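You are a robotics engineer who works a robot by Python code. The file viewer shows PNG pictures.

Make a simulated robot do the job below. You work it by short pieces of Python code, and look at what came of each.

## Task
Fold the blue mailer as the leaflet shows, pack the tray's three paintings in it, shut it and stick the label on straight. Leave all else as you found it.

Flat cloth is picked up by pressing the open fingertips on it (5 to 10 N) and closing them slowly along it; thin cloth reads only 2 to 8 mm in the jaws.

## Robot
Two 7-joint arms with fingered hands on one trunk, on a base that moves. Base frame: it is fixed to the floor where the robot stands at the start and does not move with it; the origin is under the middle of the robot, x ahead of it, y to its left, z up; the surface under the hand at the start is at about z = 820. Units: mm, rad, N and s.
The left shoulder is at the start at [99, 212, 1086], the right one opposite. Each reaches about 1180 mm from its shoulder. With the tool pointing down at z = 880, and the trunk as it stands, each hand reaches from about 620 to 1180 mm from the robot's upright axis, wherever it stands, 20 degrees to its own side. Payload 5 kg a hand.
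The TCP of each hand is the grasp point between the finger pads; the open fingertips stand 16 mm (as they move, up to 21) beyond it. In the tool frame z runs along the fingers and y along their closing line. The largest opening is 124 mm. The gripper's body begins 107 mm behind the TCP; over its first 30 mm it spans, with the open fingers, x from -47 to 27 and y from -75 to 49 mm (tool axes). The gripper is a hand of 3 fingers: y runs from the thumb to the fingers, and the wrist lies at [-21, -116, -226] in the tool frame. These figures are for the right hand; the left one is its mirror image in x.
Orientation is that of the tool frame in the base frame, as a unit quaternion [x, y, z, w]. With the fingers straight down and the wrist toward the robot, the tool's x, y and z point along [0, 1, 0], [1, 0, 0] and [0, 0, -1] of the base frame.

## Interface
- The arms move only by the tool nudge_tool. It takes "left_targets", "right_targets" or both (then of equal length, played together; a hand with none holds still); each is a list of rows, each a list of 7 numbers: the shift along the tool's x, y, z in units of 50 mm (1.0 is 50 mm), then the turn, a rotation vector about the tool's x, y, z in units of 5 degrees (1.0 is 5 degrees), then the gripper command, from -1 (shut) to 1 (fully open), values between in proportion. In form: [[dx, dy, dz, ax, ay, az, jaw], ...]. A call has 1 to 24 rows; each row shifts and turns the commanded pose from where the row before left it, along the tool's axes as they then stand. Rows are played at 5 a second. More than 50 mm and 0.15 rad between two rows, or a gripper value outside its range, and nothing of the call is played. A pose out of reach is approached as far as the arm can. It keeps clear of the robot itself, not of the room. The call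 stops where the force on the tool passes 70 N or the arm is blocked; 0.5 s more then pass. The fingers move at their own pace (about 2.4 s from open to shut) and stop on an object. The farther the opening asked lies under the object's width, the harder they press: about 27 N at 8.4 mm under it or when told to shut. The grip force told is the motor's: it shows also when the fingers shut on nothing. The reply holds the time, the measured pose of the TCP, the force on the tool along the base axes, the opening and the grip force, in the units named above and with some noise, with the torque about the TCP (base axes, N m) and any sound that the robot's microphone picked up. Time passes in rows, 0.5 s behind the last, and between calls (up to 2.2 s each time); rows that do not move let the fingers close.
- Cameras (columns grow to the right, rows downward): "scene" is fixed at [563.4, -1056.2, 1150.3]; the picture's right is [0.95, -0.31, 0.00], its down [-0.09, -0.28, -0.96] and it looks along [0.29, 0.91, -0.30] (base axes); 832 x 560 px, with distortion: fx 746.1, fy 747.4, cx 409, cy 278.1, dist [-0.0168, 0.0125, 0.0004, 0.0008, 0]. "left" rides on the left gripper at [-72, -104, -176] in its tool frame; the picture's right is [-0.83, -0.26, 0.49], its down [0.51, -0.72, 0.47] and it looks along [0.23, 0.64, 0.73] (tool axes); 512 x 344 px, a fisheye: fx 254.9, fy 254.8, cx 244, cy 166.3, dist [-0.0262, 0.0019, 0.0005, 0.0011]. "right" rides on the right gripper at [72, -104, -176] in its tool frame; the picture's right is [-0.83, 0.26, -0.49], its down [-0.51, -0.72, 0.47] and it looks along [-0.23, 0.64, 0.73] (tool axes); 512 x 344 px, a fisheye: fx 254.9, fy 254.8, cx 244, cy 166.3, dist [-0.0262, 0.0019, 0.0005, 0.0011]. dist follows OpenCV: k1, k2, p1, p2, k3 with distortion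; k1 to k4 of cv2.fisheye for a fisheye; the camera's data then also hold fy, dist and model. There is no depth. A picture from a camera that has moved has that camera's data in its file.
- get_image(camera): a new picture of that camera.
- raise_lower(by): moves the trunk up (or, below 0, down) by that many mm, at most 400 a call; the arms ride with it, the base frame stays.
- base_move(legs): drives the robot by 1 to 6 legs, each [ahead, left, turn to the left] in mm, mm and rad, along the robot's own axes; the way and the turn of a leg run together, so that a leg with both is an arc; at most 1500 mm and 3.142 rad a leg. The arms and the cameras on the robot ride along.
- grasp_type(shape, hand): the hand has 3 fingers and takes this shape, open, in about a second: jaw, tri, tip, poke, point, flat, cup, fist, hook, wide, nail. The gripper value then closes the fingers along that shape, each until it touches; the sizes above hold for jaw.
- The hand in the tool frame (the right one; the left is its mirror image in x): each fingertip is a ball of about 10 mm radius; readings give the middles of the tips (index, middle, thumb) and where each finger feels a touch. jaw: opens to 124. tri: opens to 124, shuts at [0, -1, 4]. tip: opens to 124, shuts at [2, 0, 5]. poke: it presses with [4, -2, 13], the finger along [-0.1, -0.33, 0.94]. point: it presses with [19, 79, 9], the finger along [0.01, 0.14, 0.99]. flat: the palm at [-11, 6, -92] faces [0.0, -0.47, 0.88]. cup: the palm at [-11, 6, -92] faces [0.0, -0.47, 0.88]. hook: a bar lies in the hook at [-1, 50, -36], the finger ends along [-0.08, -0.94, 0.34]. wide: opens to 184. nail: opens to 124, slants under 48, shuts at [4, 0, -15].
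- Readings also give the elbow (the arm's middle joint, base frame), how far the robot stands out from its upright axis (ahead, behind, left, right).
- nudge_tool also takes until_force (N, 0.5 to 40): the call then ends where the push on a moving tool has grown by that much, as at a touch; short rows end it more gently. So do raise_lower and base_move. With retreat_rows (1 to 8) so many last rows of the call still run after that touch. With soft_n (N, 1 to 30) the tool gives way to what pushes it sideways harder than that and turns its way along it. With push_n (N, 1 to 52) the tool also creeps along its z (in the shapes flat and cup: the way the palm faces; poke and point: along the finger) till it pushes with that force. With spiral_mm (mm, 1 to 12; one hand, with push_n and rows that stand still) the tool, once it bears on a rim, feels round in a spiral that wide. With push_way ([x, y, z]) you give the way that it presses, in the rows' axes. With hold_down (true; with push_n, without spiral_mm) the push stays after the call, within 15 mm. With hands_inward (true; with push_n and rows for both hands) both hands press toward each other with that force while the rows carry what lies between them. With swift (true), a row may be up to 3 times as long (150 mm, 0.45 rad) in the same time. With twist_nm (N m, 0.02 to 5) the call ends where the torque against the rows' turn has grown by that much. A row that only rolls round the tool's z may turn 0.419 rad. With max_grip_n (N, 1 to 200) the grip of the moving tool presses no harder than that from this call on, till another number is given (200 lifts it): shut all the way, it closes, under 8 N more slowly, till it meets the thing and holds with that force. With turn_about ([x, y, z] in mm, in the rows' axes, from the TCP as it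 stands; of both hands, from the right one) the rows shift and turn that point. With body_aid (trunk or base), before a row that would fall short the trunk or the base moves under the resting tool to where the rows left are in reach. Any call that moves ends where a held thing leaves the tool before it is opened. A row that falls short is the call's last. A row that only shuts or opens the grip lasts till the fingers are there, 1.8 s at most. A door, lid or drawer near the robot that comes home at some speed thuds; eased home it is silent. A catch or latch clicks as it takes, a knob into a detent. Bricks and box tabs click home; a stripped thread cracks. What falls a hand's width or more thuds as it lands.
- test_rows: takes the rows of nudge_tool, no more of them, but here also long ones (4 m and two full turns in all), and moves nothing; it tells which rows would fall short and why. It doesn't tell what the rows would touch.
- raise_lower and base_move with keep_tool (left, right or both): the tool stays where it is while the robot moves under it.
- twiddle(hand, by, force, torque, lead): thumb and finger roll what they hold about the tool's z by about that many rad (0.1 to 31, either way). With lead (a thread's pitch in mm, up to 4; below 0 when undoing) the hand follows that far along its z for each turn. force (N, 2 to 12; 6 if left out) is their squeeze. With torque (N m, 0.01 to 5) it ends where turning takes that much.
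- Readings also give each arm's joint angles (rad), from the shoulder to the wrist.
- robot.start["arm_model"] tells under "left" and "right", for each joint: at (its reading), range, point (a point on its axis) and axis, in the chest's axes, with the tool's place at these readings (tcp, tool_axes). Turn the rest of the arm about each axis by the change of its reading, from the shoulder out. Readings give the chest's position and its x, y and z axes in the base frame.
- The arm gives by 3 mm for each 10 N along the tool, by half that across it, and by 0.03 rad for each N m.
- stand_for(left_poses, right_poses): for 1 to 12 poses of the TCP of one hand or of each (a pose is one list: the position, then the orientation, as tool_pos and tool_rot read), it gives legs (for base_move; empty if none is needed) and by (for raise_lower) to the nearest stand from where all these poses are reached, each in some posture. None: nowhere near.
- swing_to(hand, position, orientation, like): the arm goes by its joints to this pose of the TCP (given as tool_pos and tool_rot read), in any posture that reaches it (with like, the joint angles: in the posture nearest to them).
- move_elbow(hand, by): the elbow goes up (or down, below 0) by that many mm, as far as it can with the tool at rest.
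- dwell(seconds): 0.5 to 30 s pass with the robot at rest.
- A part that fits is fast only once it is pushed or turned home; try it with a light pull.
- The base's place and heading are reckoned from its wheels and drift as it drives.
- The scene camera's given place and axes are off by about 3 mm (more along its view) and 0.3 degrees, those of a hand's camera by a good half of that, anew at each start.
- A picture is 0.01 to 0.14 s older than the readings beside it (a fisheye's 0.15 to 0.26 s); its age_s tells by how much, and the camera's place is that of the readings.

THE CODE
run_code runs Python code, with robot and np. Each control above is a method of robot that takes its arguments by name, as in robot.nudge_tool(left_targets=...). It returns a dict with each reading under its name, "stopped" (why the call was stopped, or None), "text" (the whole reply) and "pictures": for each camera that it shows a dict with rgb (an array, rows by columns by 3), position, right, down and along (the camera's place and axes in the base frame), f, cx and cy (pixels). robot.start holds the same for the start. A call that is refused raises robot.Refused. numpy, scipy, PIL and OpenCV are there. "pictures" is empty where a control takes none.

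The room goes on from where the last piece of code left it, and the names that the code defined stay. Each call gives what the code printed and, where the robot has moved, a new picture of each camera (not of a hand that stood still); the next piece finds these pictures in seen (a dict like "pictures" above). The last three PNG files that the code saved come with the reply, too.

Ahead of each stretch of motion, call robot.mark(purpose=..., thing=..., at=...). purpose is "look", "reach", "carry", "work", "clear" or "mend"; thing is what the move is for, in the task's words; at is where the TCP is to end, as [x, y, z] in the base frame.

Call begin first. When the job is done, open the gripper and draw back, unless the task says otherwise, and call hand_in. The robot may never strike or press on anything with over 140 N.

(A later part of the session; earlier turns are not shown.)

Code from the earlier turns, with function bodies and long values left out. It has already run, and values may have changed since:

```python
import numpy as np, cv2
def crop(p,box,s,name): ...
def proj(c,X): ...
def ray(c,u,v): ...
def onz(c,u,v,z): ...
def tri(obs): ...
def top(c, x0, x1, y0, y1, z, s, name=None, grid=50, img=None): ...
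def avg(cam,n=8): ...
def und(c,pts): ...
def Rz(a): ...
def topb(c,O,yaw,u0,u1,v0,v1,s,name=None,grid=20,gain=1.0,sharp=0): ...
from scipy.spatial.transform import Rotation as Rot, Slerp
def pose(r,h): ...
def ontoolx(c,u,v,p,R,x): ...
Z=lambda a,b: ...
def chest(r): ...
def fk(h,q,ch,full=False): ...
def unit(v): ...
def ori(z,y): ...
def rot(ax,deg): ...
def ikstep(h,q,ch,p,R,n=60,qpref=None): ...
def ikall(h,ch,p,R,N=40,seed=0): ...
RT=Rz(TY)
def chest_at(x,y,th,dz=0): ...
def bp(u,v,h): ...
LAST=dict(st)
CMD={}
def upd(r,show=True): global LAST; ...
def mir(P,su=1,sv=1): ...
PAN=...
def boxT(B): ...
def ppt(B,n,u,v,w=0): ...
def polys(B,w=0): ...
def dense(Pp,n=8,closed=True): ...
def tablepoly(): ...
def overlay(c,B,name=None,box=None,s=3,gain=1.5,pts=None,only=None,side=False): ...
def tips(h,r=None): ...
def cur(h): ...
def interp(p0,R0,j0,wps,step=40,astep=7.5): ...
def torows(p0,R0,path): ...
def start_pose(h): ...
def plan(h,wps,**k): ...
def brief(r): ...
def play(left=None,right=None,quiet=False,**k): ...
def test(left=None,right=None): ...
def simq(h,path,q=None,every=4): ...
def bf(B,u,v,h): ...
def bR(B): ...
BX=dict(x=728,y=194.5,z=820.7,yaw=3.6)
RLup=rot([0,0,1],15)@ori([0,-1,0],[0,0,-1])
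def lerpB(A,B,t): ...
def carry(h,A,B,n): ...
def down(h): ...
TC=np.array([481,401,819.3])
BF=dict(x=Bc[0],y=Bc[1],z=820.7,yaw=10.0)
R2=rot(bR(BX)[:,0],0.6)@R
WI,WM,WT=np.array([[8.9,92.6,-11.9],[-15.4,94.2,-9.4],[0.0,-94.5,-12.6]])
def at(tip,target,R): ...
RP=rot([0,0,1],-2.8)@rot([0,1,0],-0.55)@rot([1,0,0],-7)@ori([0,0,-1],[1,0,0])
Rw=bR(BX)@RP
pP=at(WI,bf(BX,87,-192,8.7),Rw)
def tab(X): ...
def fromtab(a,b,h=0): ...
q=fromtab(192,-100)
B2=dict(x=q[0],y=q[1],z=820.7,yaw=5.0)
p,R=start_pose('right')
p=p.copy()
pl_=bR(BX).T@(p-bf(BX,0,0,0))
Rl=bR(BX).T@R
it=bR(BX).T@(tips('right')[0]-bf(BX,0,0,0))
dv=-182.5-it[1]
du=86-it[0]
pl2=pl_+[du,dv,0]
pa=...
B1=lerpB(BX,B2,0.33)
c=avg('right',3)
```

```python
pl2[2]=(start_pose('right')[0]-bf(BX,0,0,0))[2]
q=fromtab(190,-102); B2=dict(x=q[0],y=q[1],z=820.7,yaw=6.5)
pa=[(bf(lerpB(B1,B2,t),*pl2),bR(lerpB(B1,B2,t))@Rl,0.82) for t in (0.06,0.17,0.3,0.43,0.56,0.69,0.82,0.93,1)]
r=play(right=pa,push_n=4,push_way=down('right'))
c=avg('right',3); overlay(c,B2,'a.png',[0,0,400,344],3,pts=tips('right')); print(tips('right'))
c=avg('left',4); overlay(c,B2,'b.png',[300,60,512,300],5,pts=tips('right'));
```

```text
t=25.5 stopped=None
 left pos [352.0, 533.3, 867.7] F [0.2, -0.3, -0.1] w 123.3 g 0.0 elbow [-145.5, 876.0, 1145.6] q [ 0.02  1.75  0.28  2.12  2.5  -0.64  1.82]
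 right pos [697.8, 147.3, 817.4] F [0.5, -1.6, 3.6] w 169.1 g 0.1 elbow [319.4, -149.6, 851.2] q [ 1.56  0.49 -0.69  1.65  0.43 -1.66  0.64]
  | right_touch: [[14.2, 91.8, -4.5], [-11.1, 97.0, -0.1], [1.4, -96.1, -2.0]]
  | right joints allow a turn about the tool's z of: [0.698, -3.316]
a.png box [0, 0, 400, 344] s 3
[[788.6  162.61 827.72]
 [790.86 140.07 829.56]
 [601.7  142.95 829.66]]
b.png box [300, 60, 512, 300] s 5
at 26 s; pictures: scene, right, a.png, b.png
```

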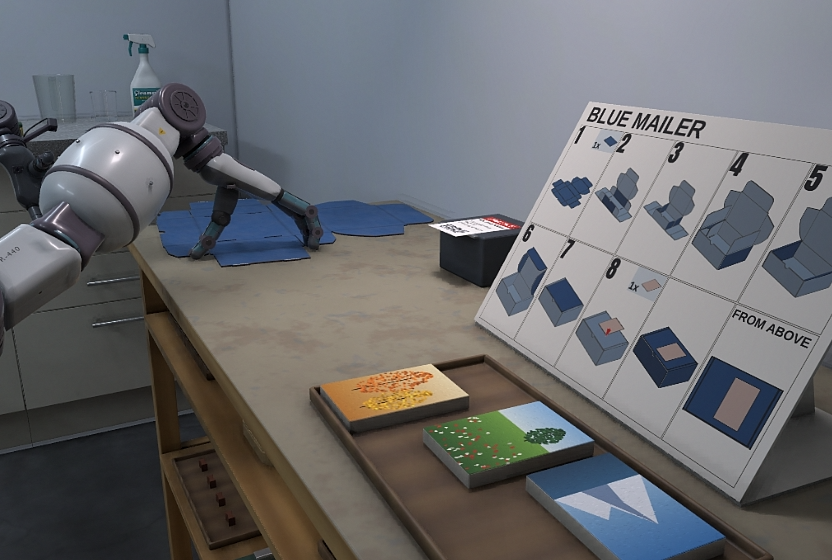

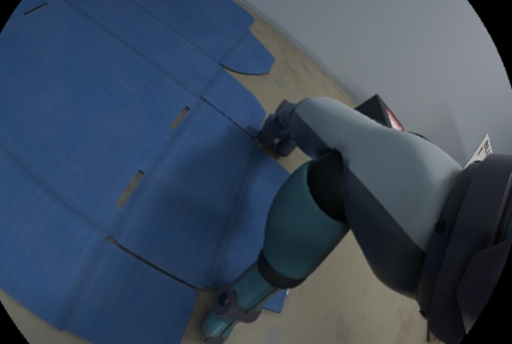

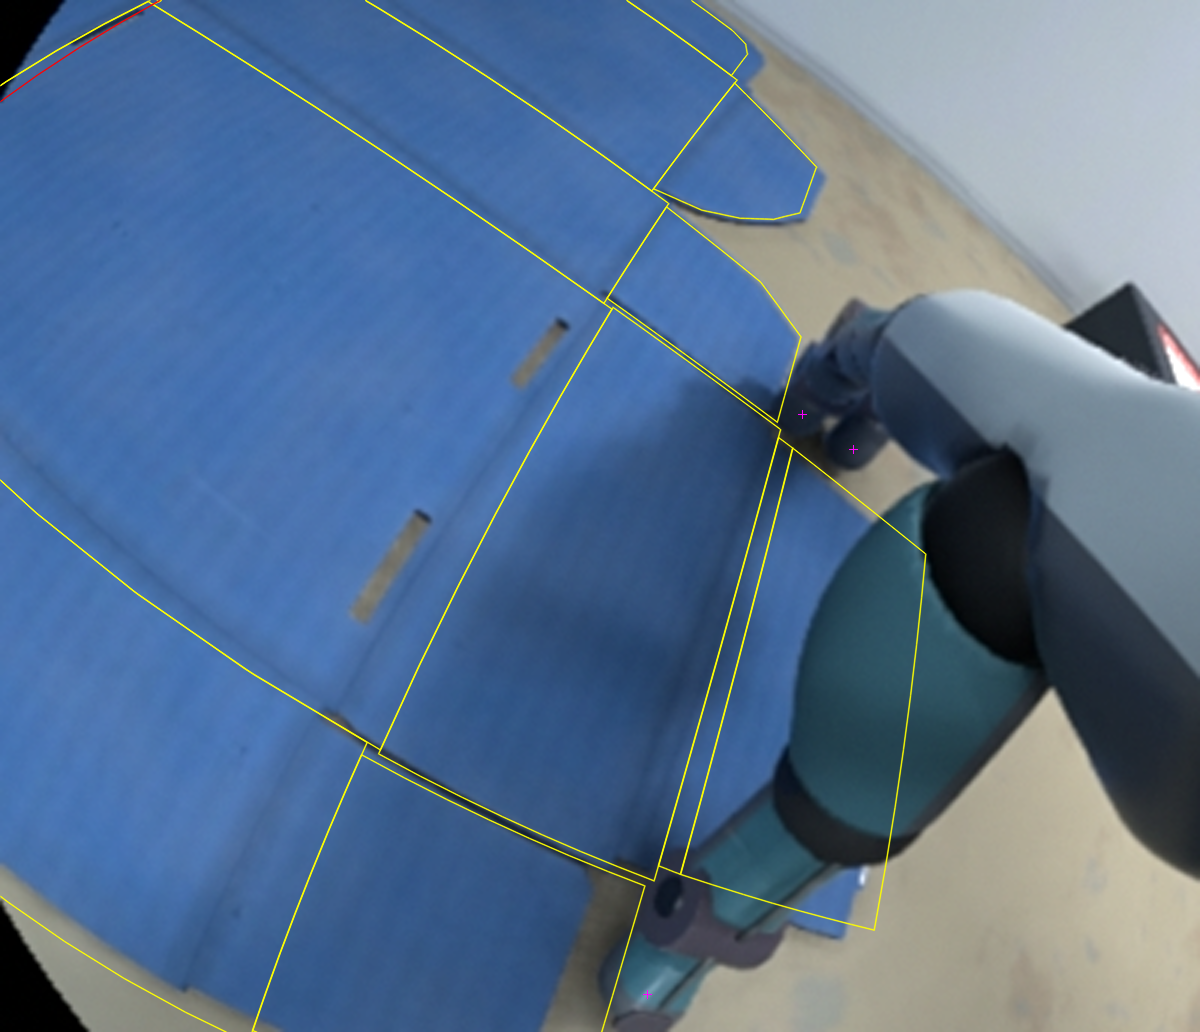

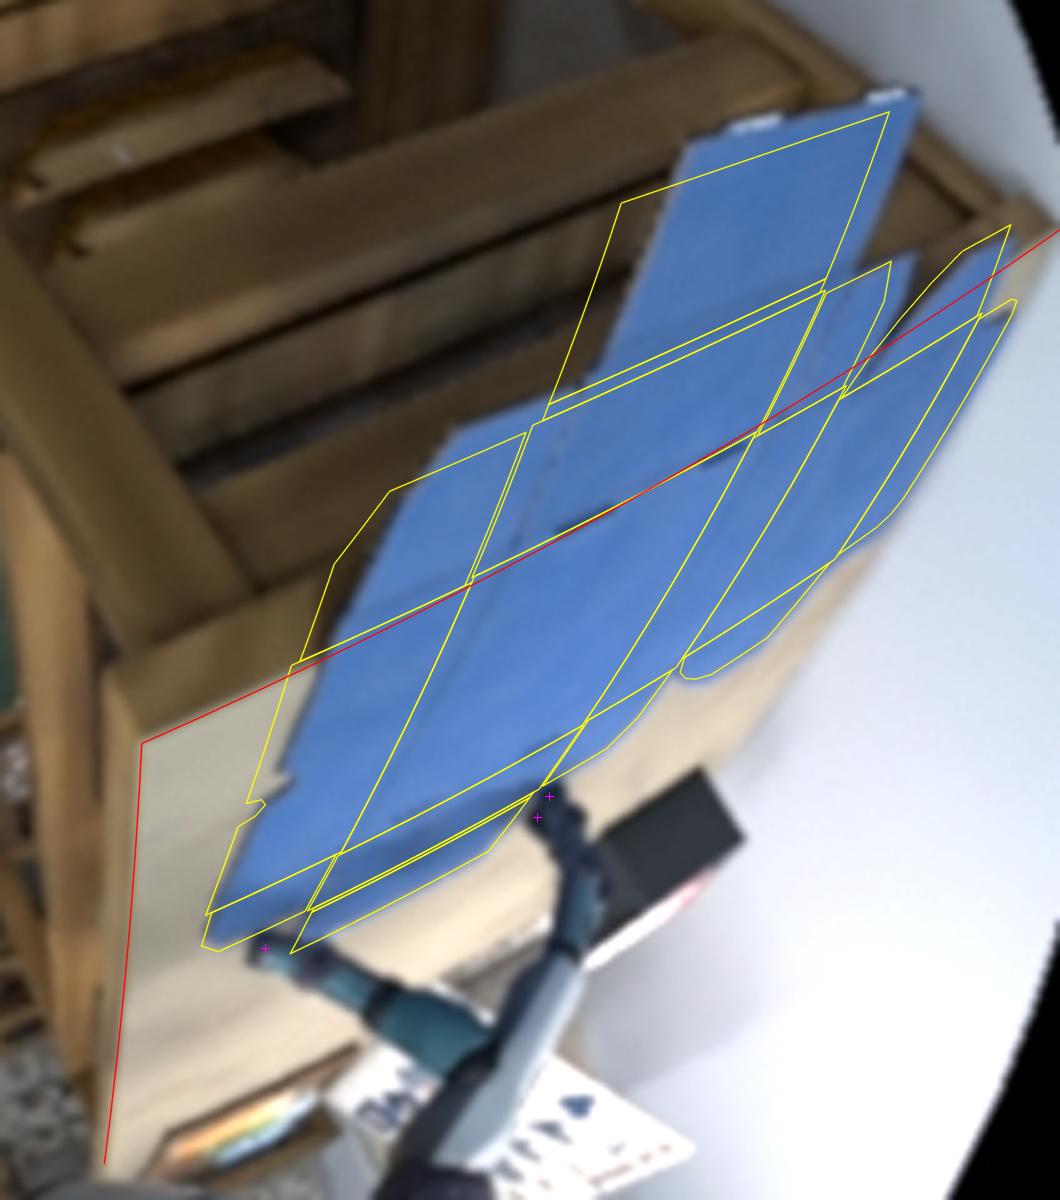

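```python
from scipy.optimize import minimize
from scipy.ndimage import map_coordinates
def blue(c):
    a=c['rgb'].astype(np.float32); a=cv2.GaussianBlur(a,(0,0),0.6)
    m=np.minimum((a[...,2]-a[...,1])/(a[...,2]+a[...,1]+12)/0.19,(a[...,2]-a[...,0])/(a[...,2]+a[...,0]+12)/0.36)
    return np.clip((m-0.3)/0.55,0,1)
def samples(n,sp=6):
    Pp=np.array(PAN[n][3],float); A=0.5*np.sum(Pp[:,0]*np.roll(Pp[:,1],-1)-Pp[:,1]*np.roll(Pp[:,0],-1)); S=[];N=[]
    for a,b in zip(Pp,np.roll(Pp,-1,0)):
        L=np.linalg.norm(b-a); k=max(1,int(L/sp)); t=(b-a)/L
        for i in range(k): S.append(a+(b-a)*(i+.5)/k); N.append(np.array([t[1],-t[0]])*np.sign(A))
    S=np.array(S);N=np.array(N); z=np.zeros((len(S),1))
    return np.hstack([S,z]),np.hstack([N,z]),np.hstack([-N[:,1:],N[:,:1],z])
SM={n:samples(n) for n in PAN}
def edgepts(c,B,only=None):
    T=boxT(B); X=[];N=[];Tt=[]
    for n in PAN:
        if only and n not in only: continue
        S,Nn,Tn=SM[n]; M=T[n]; X.append(S@M[:3,:3].T+M[:3,3]); N.append(Nn@M[:3,:3].T); Tt.append(Tn@M[:3,:3].T)
    X=np.vstack(X);N=np.vstack(N);Tt=np.vstack(Tt)
    uv=proj(c,X); t=proj(c,X+Tt)-uv; n=np.stack([t[:,1],-t[:,0]],1); n/=np.linalg.norm(n,axis=1,keepdims=True)+1e-9
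    n*=np.sign(np.sum(n*(proj(c,X+N)-uv),1))[:,None]
    return uv,n
def camadj(c,w,t=(0,0,0)):
    o=dict(c); Rm=Rot.from_rotvec(np.radians(w)).as_matrix()
    for k in ('right','down','along'): o[k]=Rm@c[k]
    o['position']=c['position']+np.array(t); return o
def score(c,m,B,d,only=None):
    uv,n=edgepts(c,B,only); H,W=m.shape
    ok=(uv[:,0]>d)&(uv[:,0]<W-1-d)&(uv[:,1]>d)&(uv[:,1]<H-1-d)
    f=lambda q:map_coordinates(m,[q[:,1],q[:,0]],order=1,mode='nearest')
    return np.sum(np.maximum(f(uv-n*d)-f(uv+n*d),0)*ok)
def fit(cams,B,keys,scales=(6,3,1.5),only=None,verbose=True):
    B=dict(B); ms=[blue(c) for c in cams]
    sc=np.array([0.4 if k=='yaw' else 1.0 for k in keys])
    for d in scales:
        mm=[cv2.GaussianBlur(m,(0,0),d*0.6) for m in ms]; x0=np.array([B.get(k,0) for k in keys],float)
        def f(x):
            Bb=dict(B); Bb.update(zip(keys,x0+x*sc)); return -sum(score(c,m,Bb,d*0.7,only) for c,m in zip(cams,mm))
        n=len(keys); res=minimize(f,np.zeros(n),method='Nelder-Mead',options=dict(initial_simplex=np.vstack([np.zeros(n),np.eye(n)*d*1.2]),xatol=0.1,fatol=0.05,maxfev=120*n))
        B.update(zip(keys,map(float,x0+res.x*sc)))
    if verbose: print({k:round(B[k],1) for k in keys},'score',round(-res.fun))
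    return B
cR=avg('right',3); cL=avg('left',4); cS=avg('scene',4)
Bg=dict(B2); Bg['yaw']=2.5; Bg['x']+=10
Ba=fit([cR],Bg,['x','y','yaw'],(10,5,2)); Bb=fit([cL],Ba,['x','y','yaw']); B3=fit([cR,cL],Ba,['x','y','yaw','L'],(3,1.5))
print(tab(bf(B3,0,0,0)))
# scene camera correction from the blank as found by the hand cameras
mS=blue(cS); w=np.zeros(3)
for d in (5,2.5,1.2):
    mm=cv2.GaussianBlur(mS,(0,0),d*.6)
    res=minimize(lambda x:-score(camadj(cS,x[0]*cS['right']+x[1]*cS['down']),mm,B3,d*.7),w[:2],method='Nelder-Mead',options=dict(initial_simplex=w[:2]+np.array([[0,0],[.05*d,0],[0,.05*d]]))); w[:2]=res.x
print(w); SW=w[0]*cS['right']+w[1]*cS['down']
def sc_(n=4): return camadj(avg('scene',n),SW)
overlay(cR,B3,'a.png',[0,0,400,344],2.5); overlay(cL,B3,'b.png',[300,60,512,300],4); overlay(camadj(cS,SW),B3,'c.png',[100,140,480,300],4,pts=tips('right'));
```

```text
{'x': 693.4, 'y': 342.0, 'yaw': 3.4} score 72
{'x': 696.1, 'y': 341.4, 'yaw': 2.9} score 173
{'x': 694.3, 'y': 342.0, 'yaw': 3.1, 'L': 0.1} score 231
[199.81 -95.13   1.4 ]
[-0.35  0.42  0.  ]
a.png box [0, 0, 400, 344] s 2.5
b.png box [300, 60, 512, 300] s 4
c.png box [100, 140, 480, 300] s 4
at 26 s; pictures: a.png, b.png, c.png
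```

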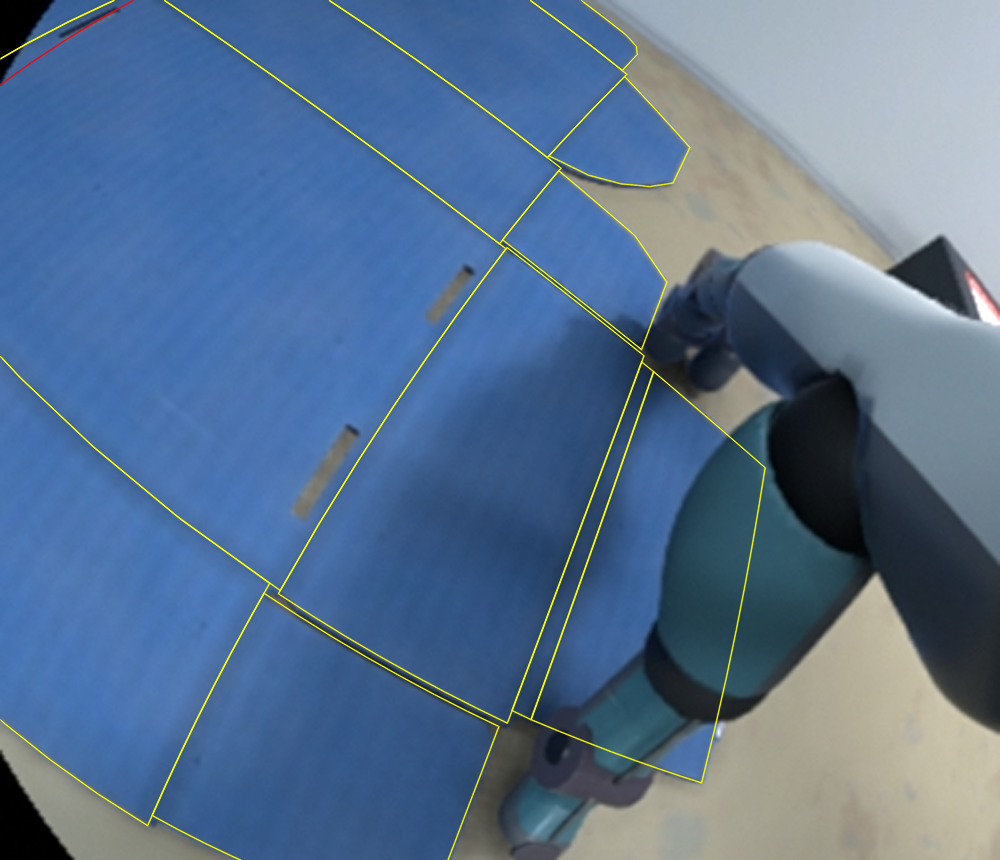

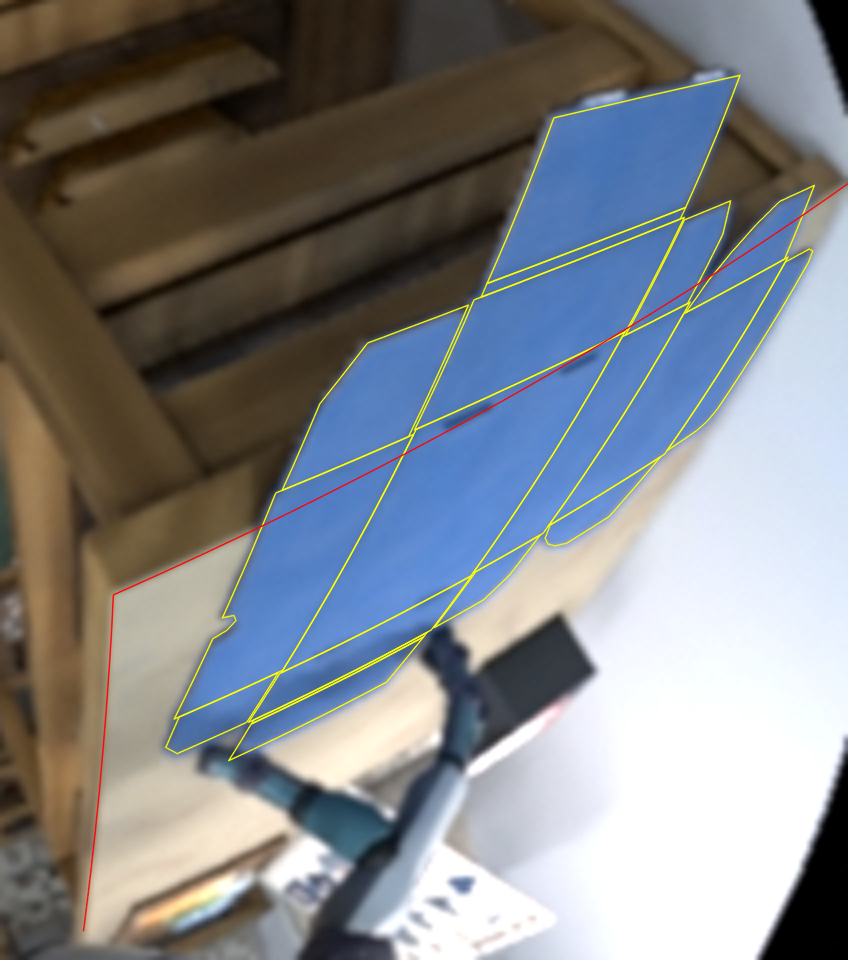

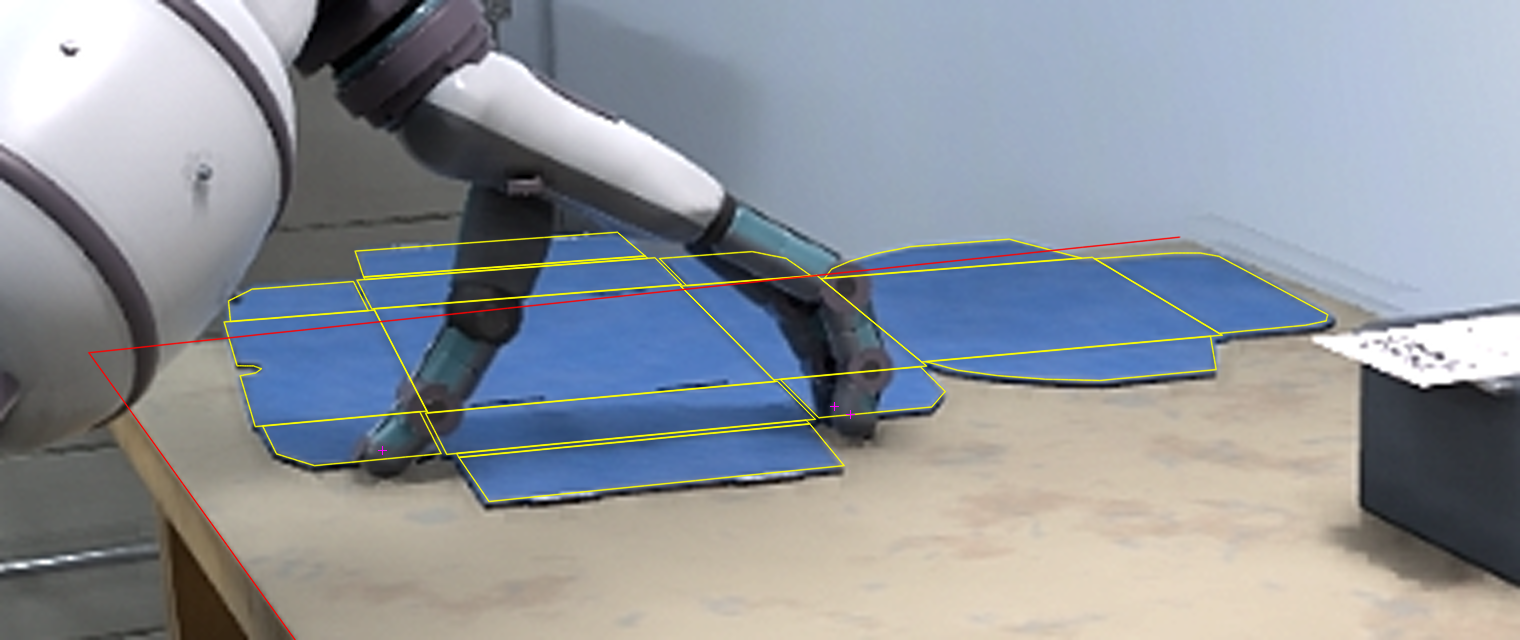

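```python
SW=-0.29*cS['right']+0.43*cS['down']
B3['L']=0; BX=dict(B3)
CMD['left']=cur('left'); Rg=bR(BX)@RLup
pG=bf(BX,-35,228,0)-Rg@np.array([0,0,4.5])
pl=plan('left',[(pG-Rg[:,2]*55+[-60,5,3],Rg,-0.1,45),(pG-Rg[:,2]*45,Rg,-0.35,30),(pG,Rg,-0.5,16)])
test(left=pl)
robot.mark(purpose='reach',thing='blue mailer',at=list(map(float,pG)))
r=play(left=pl); print(r['left_fingertips'],tips('left'))
c=avg('left',3); overlay(c,BX,'a.png',[100,0,512,344],3,pts=tips('left'));
```

```text
left 12 rows: every row is in reach
left fingertips at the last pose, as now bent (base frame): [[655.0, 572.0, 750.0], [631.0, 563.0, 750.0], [646.0, 571.0, 893.0]]
t=28.6 stopped=None
 left pos [644.8, 572.9, 820.0] F [-0.4, -0.5, -0.3] w 30.7 g 0.0 elbow [132.4, 789.7, 1078.5] q [-0.92  2.31  1.18  1.15  2.75 -1.04  1.53]
 right pos [697.2, 148.5, 817.7] F [-1.0, -0.4, 6.0] w 168.5 g 0.1 elbow [319.5, -153.0, 846.8] q [ 1.57  0.49 -0.69  1.66  0.43 -1.66  0.64]
  | right_touch: [[12.0, 93.5, -4.5], [-10.4, 98.0, 0.2], [0.7, -96.0, -3.7]]
  | left joints allow a turn about the tool's z of: [0.873, -0.698]
[[-8.4, 25.5, 4.5], [15.3, 25.3, 5.2], [0.2, -25.8, 3.8]] [[654.14 571.24 794.48]
 [631.81 563.26 794.71]
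 [645.82 569.19 845.79]]
a.png box [100, 0, 512, 344] s 3
at 29 s; pictures: scene, left, a.png
```

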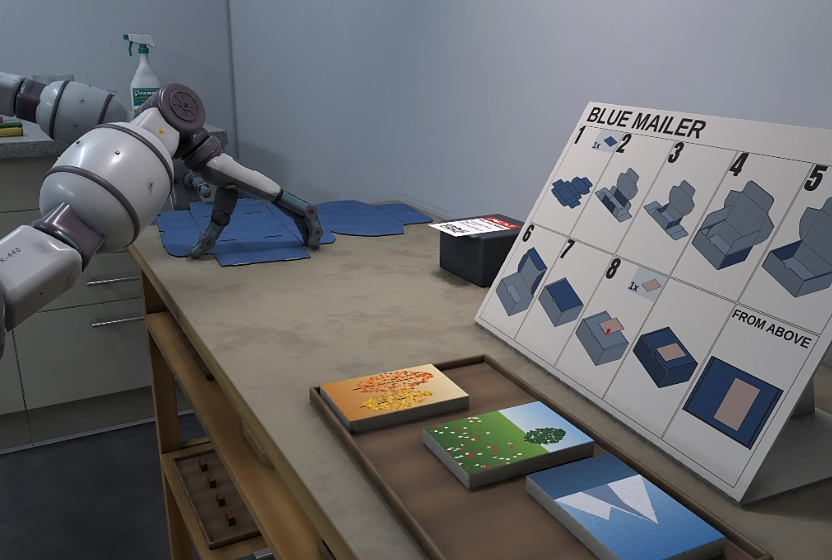

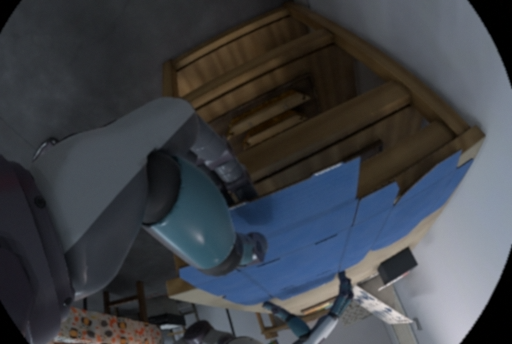

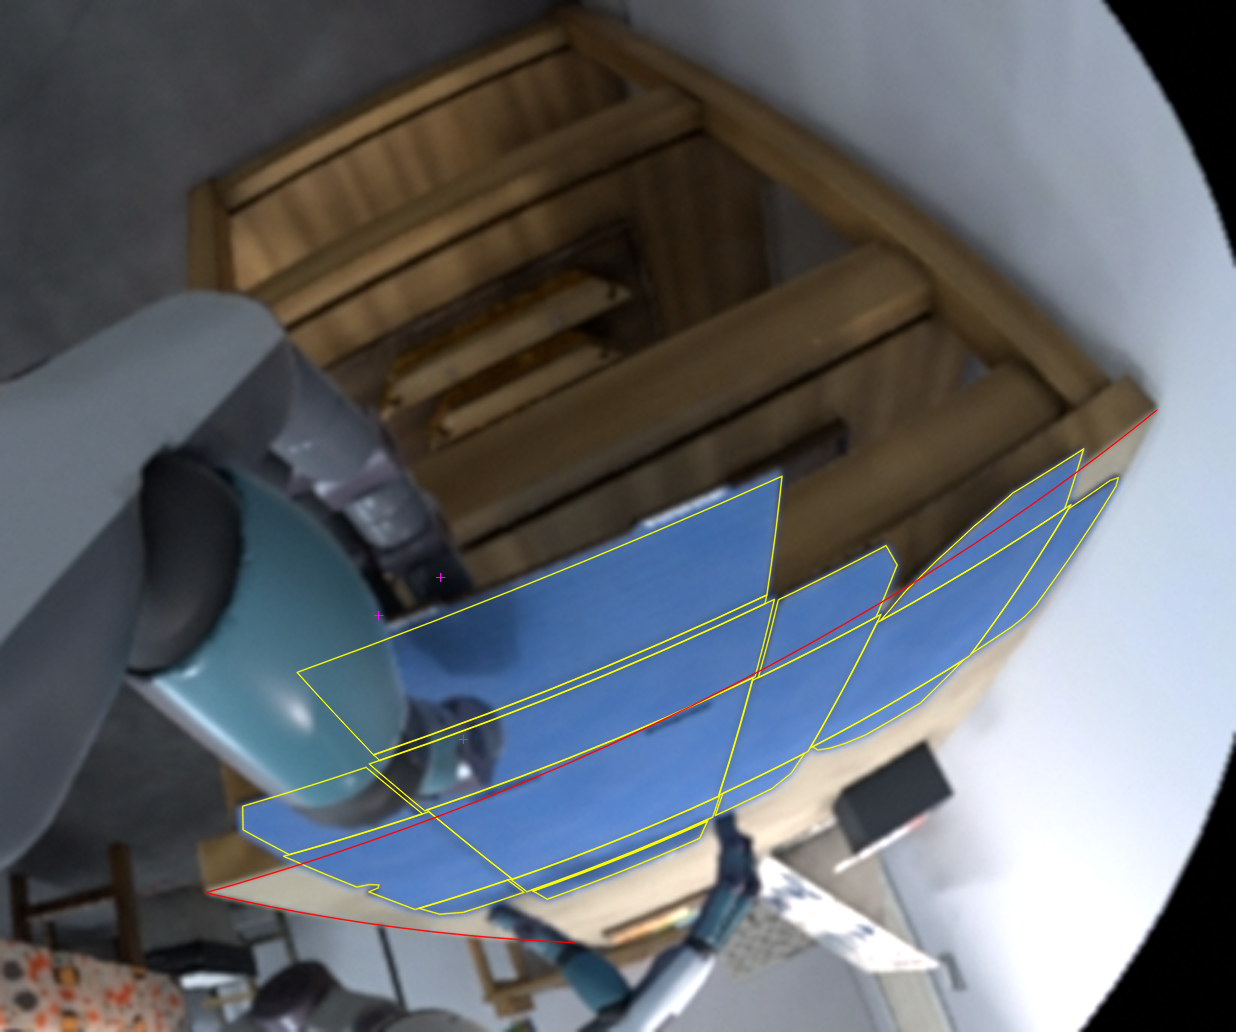

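```python
p,R=start_pose('left')
robot.mark(purpose='reach',thing='blue mailer',at=list(map(float,p)))
r=play(left=[(p,R,-1)],max_grip_n=20)
q=fromtab(48,-96); BF=dict(x=q[0],y=q[1],z=820.7,yaw=10.0)
ts=(0.03,0.09,0.18,0.29,0.41,0.53,0.65,0.77,0.88,0.96,1)
pL=bR(BX).T@(p-bf(BX,0,0,0)); RL_=bR(BX).T@R
pr,Rr=start_pose('right'); tI=np.array(LAST['right_fingertips'][0]); it=bR(BX).T@(tips('right')[0]-bf(BX,0,0,0)); print(it)
pl=[];pa=[]
for t in ts:
    Bt=lerpB(BX,BF,t); pl.append((bf(Bt,*pL),bR(Bt)@RL_,-1))
    Rt=Rz(np.radians(3.5*t))@Rr; k=min(1,t/0.09)
    pa.append((at(tI,bf(Bt,it[0]+(82-it[0])*k,it[1]+(-184.5-it[1])*k,it[2]+1.0*k),Rt),Rt,0.82))
test(left=pl,right=pa)
robot.mark(purpose='carry',thing='blue mailer',at=list(map(float,pl[-1][0])))
r=play(left=pl,right=pa)
cR=avg('right',3); cL=avg('left',3); cS=sc_()
BX=fit([cR,cL,cS],BF,['x','y','yaw']); print(tab(bf(BX,0,0,0)))
overlay(cL,BX,'a.png',[100,0,512,344],3,pts=tips('left')); overlay(cR,BX,'b.png',[0,0,400,344],2.5);
```

```text
t=30.3 stopped=None
 left pos [644.3, 572.6, 820.4] F [-1.2, -0.2, 0.8] w 0.1 g 20.0 elbow [132.4, 789.7, 1078.5] q [-0.92  2.31  1.18  1.15  2.75 -1.04  1.54]
 right pos [697.2, 148.3, 817.8] F [-0.5, -0.9, 5.4] w 168.5 g 0.1 elbow [316.5, -152.8, 848.7] q [ 1.57  0.49 -0.69  1.65  0.44 -1.66  0.64]
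  | left_mean force: [0.21, 0.14, -0.02]
  | left_touch: [[-8.7, 1.2, 4.9], [14.3, 0.9, 3.9], [-1.6, -1.9, 3.0]]
  | right_mean force: [-0.1, -0.45, 4.8]
  | right_touch: [[9.1, 93.3, -1.8], [-10.1, 98.3, 0.1], [0.7, -95.2, -1.3]]
  | left joints allow a turn about the tool's z of: [0.873, -0.698]
[  84.87 -182.35    6.94]
left 11 rows: every row is in reach
left fingertips at the last pose, as now bent (base frame): [[478.0, 537.0, 813.0], [456.0, 528.0, 812.0], [470.0, 535.0, 830.0]]
right 11 rows: every row is in reach
right fingertips at the last pose, as now bent (base frame): [[659.0, 147.0, 829.0], [664.0, 123.0, 830.0], [474.0, 113.0, 831.0]]
t=33.1 stopped=None
 left pos [468.4, 537.6, 821.8] F [-0.7, 0.6, 0.0] w 0.1 g 19.8 elbow [-32.4, 871.0, 1105.0] q [-0.76  1.92  1.02  1.83  2.53 -0.67  1.78]
 right pos [568.1, 123.9, 818.0] F [0.3, 0.5, 0.9] w 167.1 g 0.1 elbow [267.0, -219.5, 821.3] q [ 1.41  0.62 -0.64  2.04  0.49 -1.8   0.73]
  | left_touch: [[-7.7, 0.8, 4.4], [16.3, 1.5, 4.6], [-0.1, -1.4, 2.9]]
  | right_touch: [[8.9, 87.3, -4.5], [-10.2, 96.7, 1.1], -]
  | left joints allow a turn about the tool's z of: [0.873, -1.047]
  | right joints allow a turn about the tool's z of: [1.92, -4.014]
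{'x': 547.5, 'y': 318.5, 'yaw': 10.7} score 315
[ 51.13 -92.8    1.4 ]
a.png box [100, 0, 512, 344] s 3
b.png box [0, 0, 400, 344] s 2.5
at 33 s; pictures: scene, right, left, a.png, b.png
```

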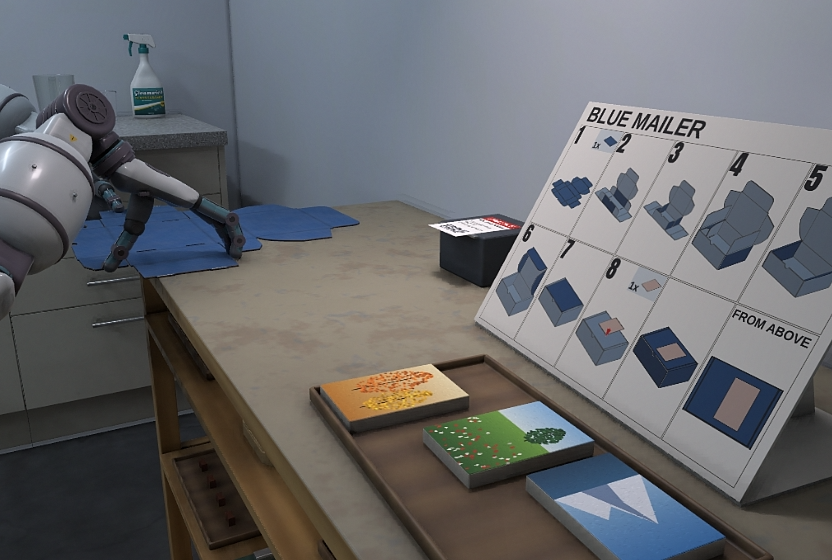

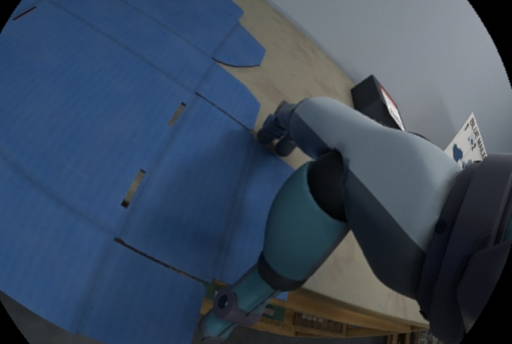

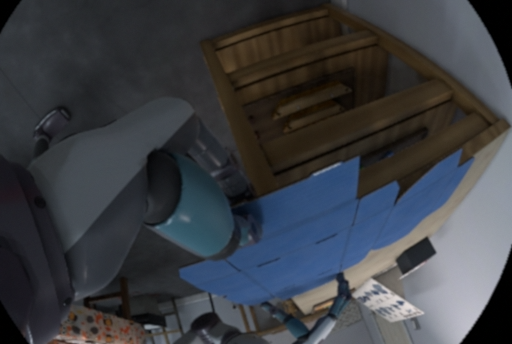

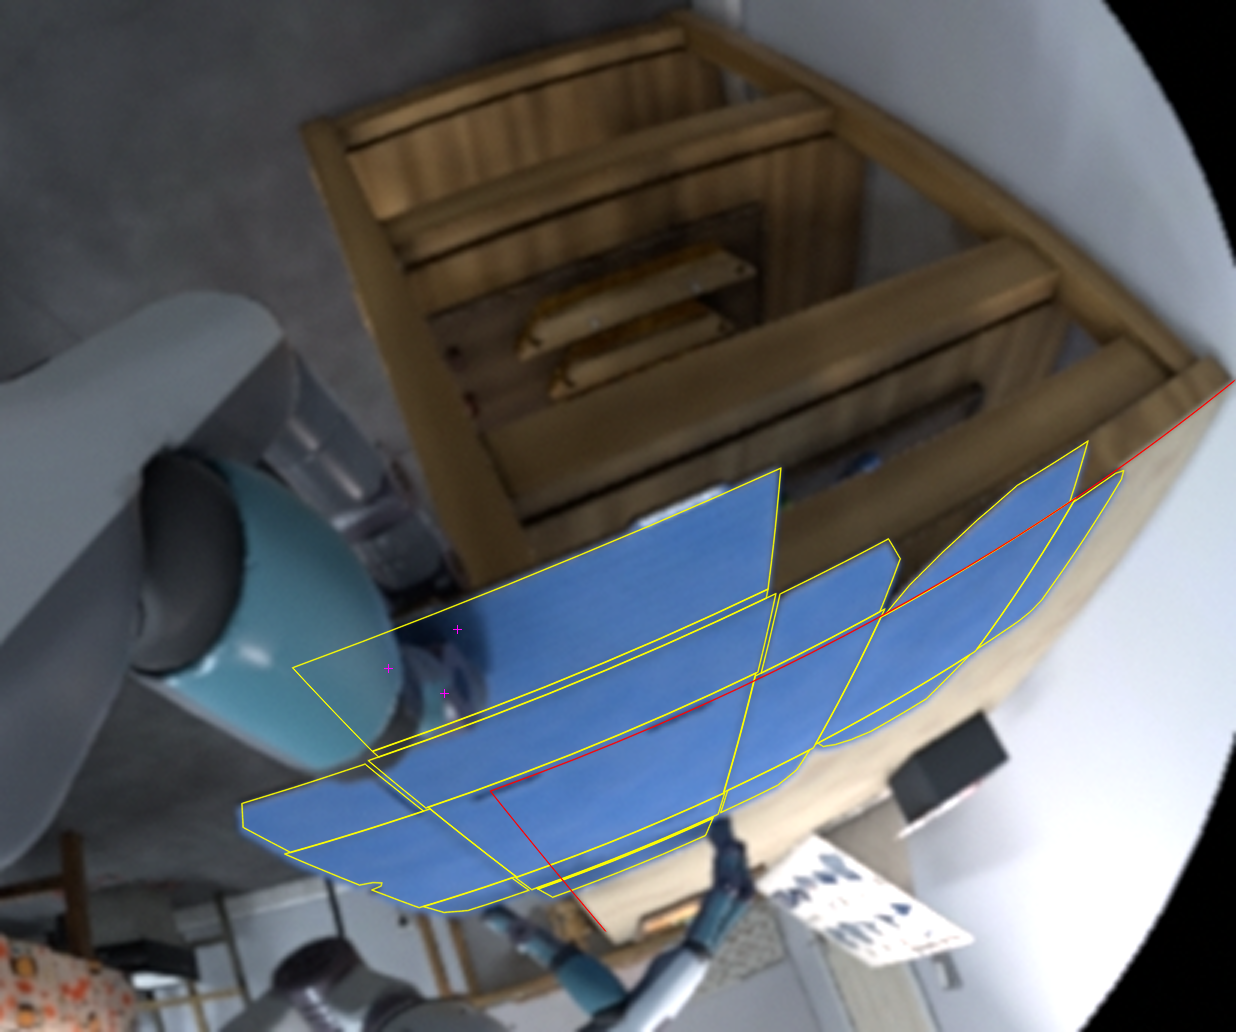

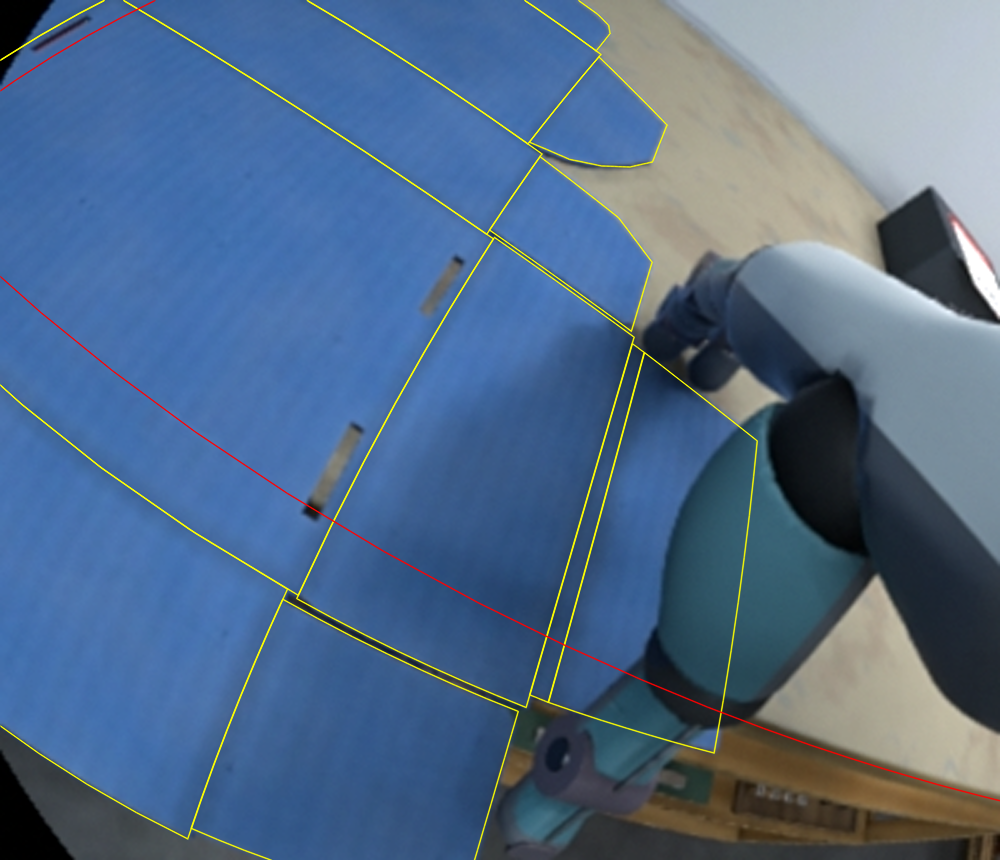

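```python
RH=rot([1,0,0],1.6)@rot([0,1,0],-15)@ori([0,0,-1],[0,1,0])
p,R=start_pose('right'); jw=2*81/184-1
pH=bf(BX,12,-38,20)
pa=plan('right',[(p+[0,0,22],R,0.75),(pH+[0,0,22],bR(BX)@RH,jw),(pH+[0,0,8],bR(BX)@RH,jw)])
test(right=pa)
robot.mark(purpose='reach',thing='blue mailer',at=list(map(float,pH)))
r=play(right=pa); print(r['right_fingertips'],[(bR(BX).T@(t-bf(BX,0,0,0))).round(1) for t in tips('right')])
```

```text
right 15 rows: every row is in reach
right fingertips at the last pose, as now bent (base frame): [[539.0, 372.0, 859.0], [562.0, 376.0, 864.0], [582.0, 189.0, 856.0]]
t=36.6 stopped=None
 left pos [468.8, 537.5, 821.7] F [1.0, -0.7, 0.5] w 0.1 g 19.8 elbow [-32.9, 869.5, 1104.2] q [-0.76  1.92  1.02  1.83  2.53 -0.67  1.78]
 right pos [566.3, 284.2, 847.5] F [0.1, 0.3, 0.0] w 82.1 g 0.1 elbow [321.7, -155.6, 860.6] q [ 1.59  0.5  -0.72  1.72  1.33 -1.44 -0.78]
  | left_touch: [[-8.0, 1.3, 4.9], [15.9, 0.9, 4.2], [-0.5, -2.4, 3.2]]
  | right joints allow a turn about the tool's z of: [2.094, -2.618]
[[7.3, 50.8, 5.4], [-15.3, 52.1, 5.1], [0.3, -49.3, 4.7]] [array([ 6.1, 13.7, 21.1]), array([27.9, 15. , 27.2]), array([ 13.4, -86.3,  20.8])]
at 37 s; pictures: scene, right
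```

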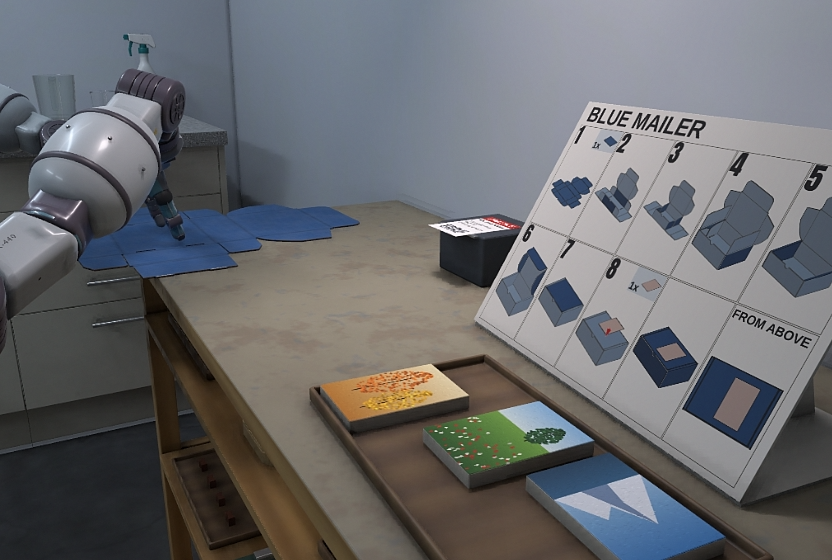

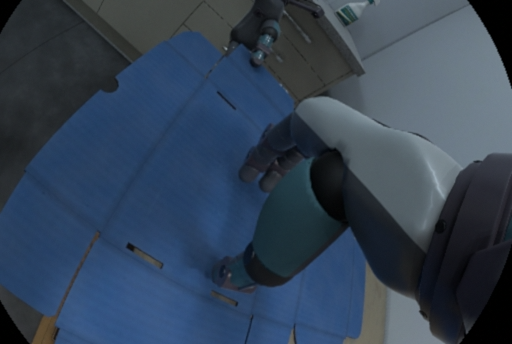

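```python
CMD.pop('right',None); p,R=start_pose('right')
robot.mark(purpose='work',thing='blue mailer',at=list(map(float,p-[0,0,8])))
r=play(right=[(p-[0,0,4],R,jw),(p-[0,0,7],R,jw)]+[(p-[0,0,7],R,jw)]*3,push_n=15,push_way=down('right'),hold_down=True)
def bxy(X,B=None):
    B=B or BX; return ((np.asarray(X)-bf(B,0,0,0))@bR(B)).round(1)
def Lup(yaw,pitch,roll=0): return rot([0,0,1],yaw)@rot([1,0,0],pitch)@rot([0,1,0],roll)@ori([0,-1,0],[0,0,-1])
LI=np.array([-8.7,45.3,4.8])
def fw(th,r=55,v=82,off=11.3):
    t=np.radians(th); return (-76-r*np.cos(t)-off*np.sin(t),v,r*np.sin(t)-off*np.cos(t))
p,R=start_pose('left'); R1_=bR(BX)@Lup(25,0); j=0.13
pl=[(p,R,-0.75),(p,R,-0.5)]+interp(p,R,-0.5,[(bf(BX,-135,205,5),R1_,0.0,35),(at(LI,bf(BX,-133,82,-24),R1_),R1_,j,35)])
robot.mark(purpose='reach',thing='front wall of the blue mailer',at=list(map(float,pl[-1][0])))
r=play(left=pl); print(r['left_fingertips'],bxy(tips('left')))
```

```text
t=38.1 stopped=None
 left pos [467.1, 537.3, 821.1] F [0.8, -0.8, 0.4] w 0.1 g 20.2 elbow [-32.9, 869.5, 1104.2] q [-0.76  1.92  1.02  1.83  2.53 -0.67  1.78]
 right pos [566.9, 283.4, 840.0] F [1.4, 1.1, 16.0] w 81.2 g 0.0 elbow [319.0, -161.8, 857.6] q [ 1.57  0.51 -0.72  1.73  1.32 -1.43 -0.78]
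  | left_mean force: [0.77, -0.34, -0.08]
  | left_touch: [[-8.0, 1.1, 5.4], [15.8, 0.8, 4.2], [-0.1, -2.0, 3.5]]
  | right_mean force: [-0.34, 0.45, 16.59]
  | right_touch: [[13.3, 53.8, 16.0], -, [4.8, -57.3, 15.6]]
  | right joints allow a turn about the tool's z of: [2.793, -2.618]
t=43.7 stopped=None
 left pos [391.7, 372.6, 842.5] F [-0.1, 0.1, -0.3] w 69.6 g 0.0 elbow [47.3, 807.6, 1251.8] q [-0.27  2.24  0.39  2.31  2.21  0.1   2.45]
 right pos [566.4, 283.4, 839.5] F [-1.7, -0.5, 14.4] w 78.1 g 0.8 elbow [316.7, -157.1, 856.5] q [ 1.58  0.51 -0.72  1.73  1.32 -1.43 -0.78]
  | right_touch: [[12.8, 53.1, 15.0], -, [2.9, -57.0, 15.5]]
  | left joints allow a turn about the tool's z of: [6.283, -1.047]
[[-9.3, 44.1, 5.4], [16.2, 44.1, 4.4], [-0.1, -46.0, 3.7]] [[-132.2   81.   -22.3]
 [-155.8   71.3  -22.3]
 [-141.5   78.8   67.8]]
at 44 s; pictures: scene, right, left
```

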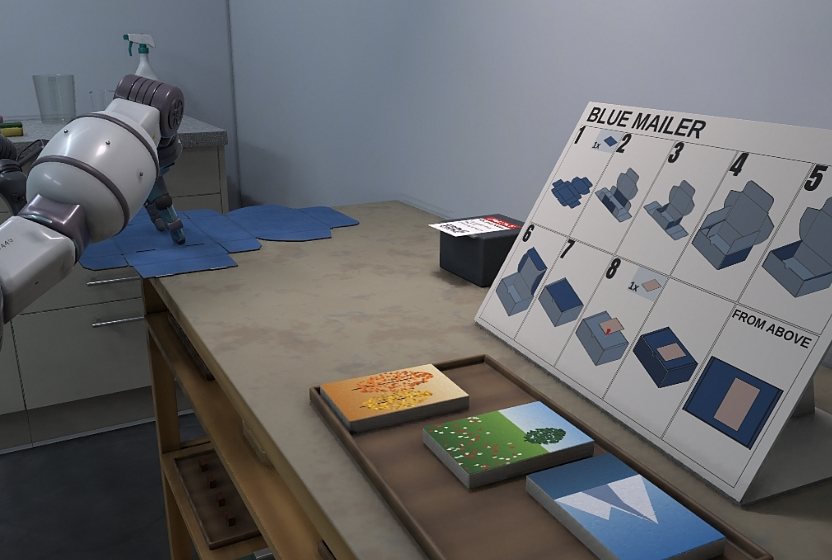

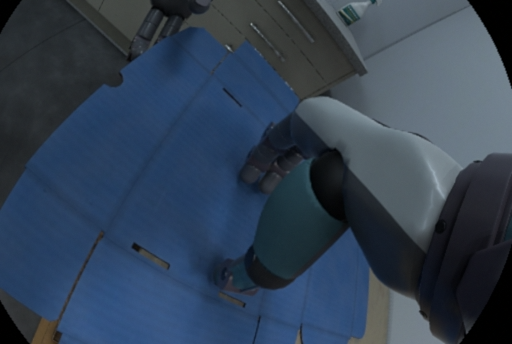

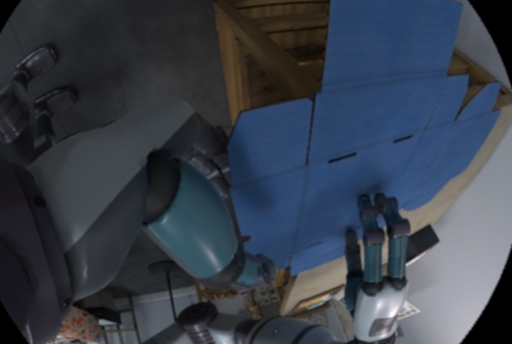

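```python
LI=np.array([-9.0,44.3,5.2])
def fwpose(th,r=55,v=82):
    Rr=bR(BX)@Lup(25,20*np.clip(th,0,100)/100); return (at(LI,bf(BX,*fw(th,r,v)),Rr),Rr,j)
robot.mark(purpose='work',thing='front wall of the blue mailer',at=list(map(float,fwpose(100)[0])))
pl=[fwpose(t) for t in (0,10,20,30,40,50,50,50)]
test(left=pl+[fwpose(t) for t in (60,70,80,90,100,120)])
r=play(left=pl); print(bxy(tips('left')))
cR=avg('right',2); cL=avg('left',2)
Bg=dict(BX,F=50); BX=fit([cR,cL],Bg,['x','y','yaw','F','FL','FR'],(5,2.5,1.5))
overlay(cL,BX,'a.png',[100,0,512,344],2.5,pts=tips('left')); overlay(cR,BX,'b.png',[0,0,400,344],2.5);
```

```text
left 14 rows: every row is in reach
left fingertips at the last pose, as now bent (base frame): [[474.0, 389.0, 875.0], [454.0, 375.0, 875.0], [484.0, 360.0, 960.0]]
t=45.7 stopped=None
 left pos [407.7, 369.3, 899.0] F [-2.4, 1.3, -5.8] w 69.8 g 0.0 elbow [43.4, 748.7, 1350.0] q [-0.04  2.41  0.34  2.31  2.34 -0.07  2.56]
 right pos [566.5, 283.6, 842.5] F [-0.8, -0.8, 16.0] w 78.1 g 0.4 elbow [321.8, -160.7, 857.9] q [ 1.58  0.51 -0.72  1.73  1.32 -1.43 -0.78]
  | left_mean force: [-1.84, 0.8, -5.42]
  | left_touch: [[-12.3, 38.1, 6.3], -, -]
  | right_mean force: [-0.63, 0.19, 16.57]
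  | right_touch: [[11.8, 52.4, 14.8], -, [3.1, -57.7, 15.7]]
  | left joints allow a turn about the tool's z of: [0.175, -1.222]
[[-122.2   81.6   35.5]
 [-143.3   71.5   33.3]
 [-122.9   65.4  123. ]]
{'x': 548.5, 'y': 318.7, 'yaw': 10.0, 'F': 41.8, 'FL': 2.9, 'FR': 1.8} score 203
a.png box [100, 0, 512, 344] s 2.5
b.png box [0, 0, 400, 344] s 2.5
at 46 s; pictures: scene, left, a.png, b.png
```

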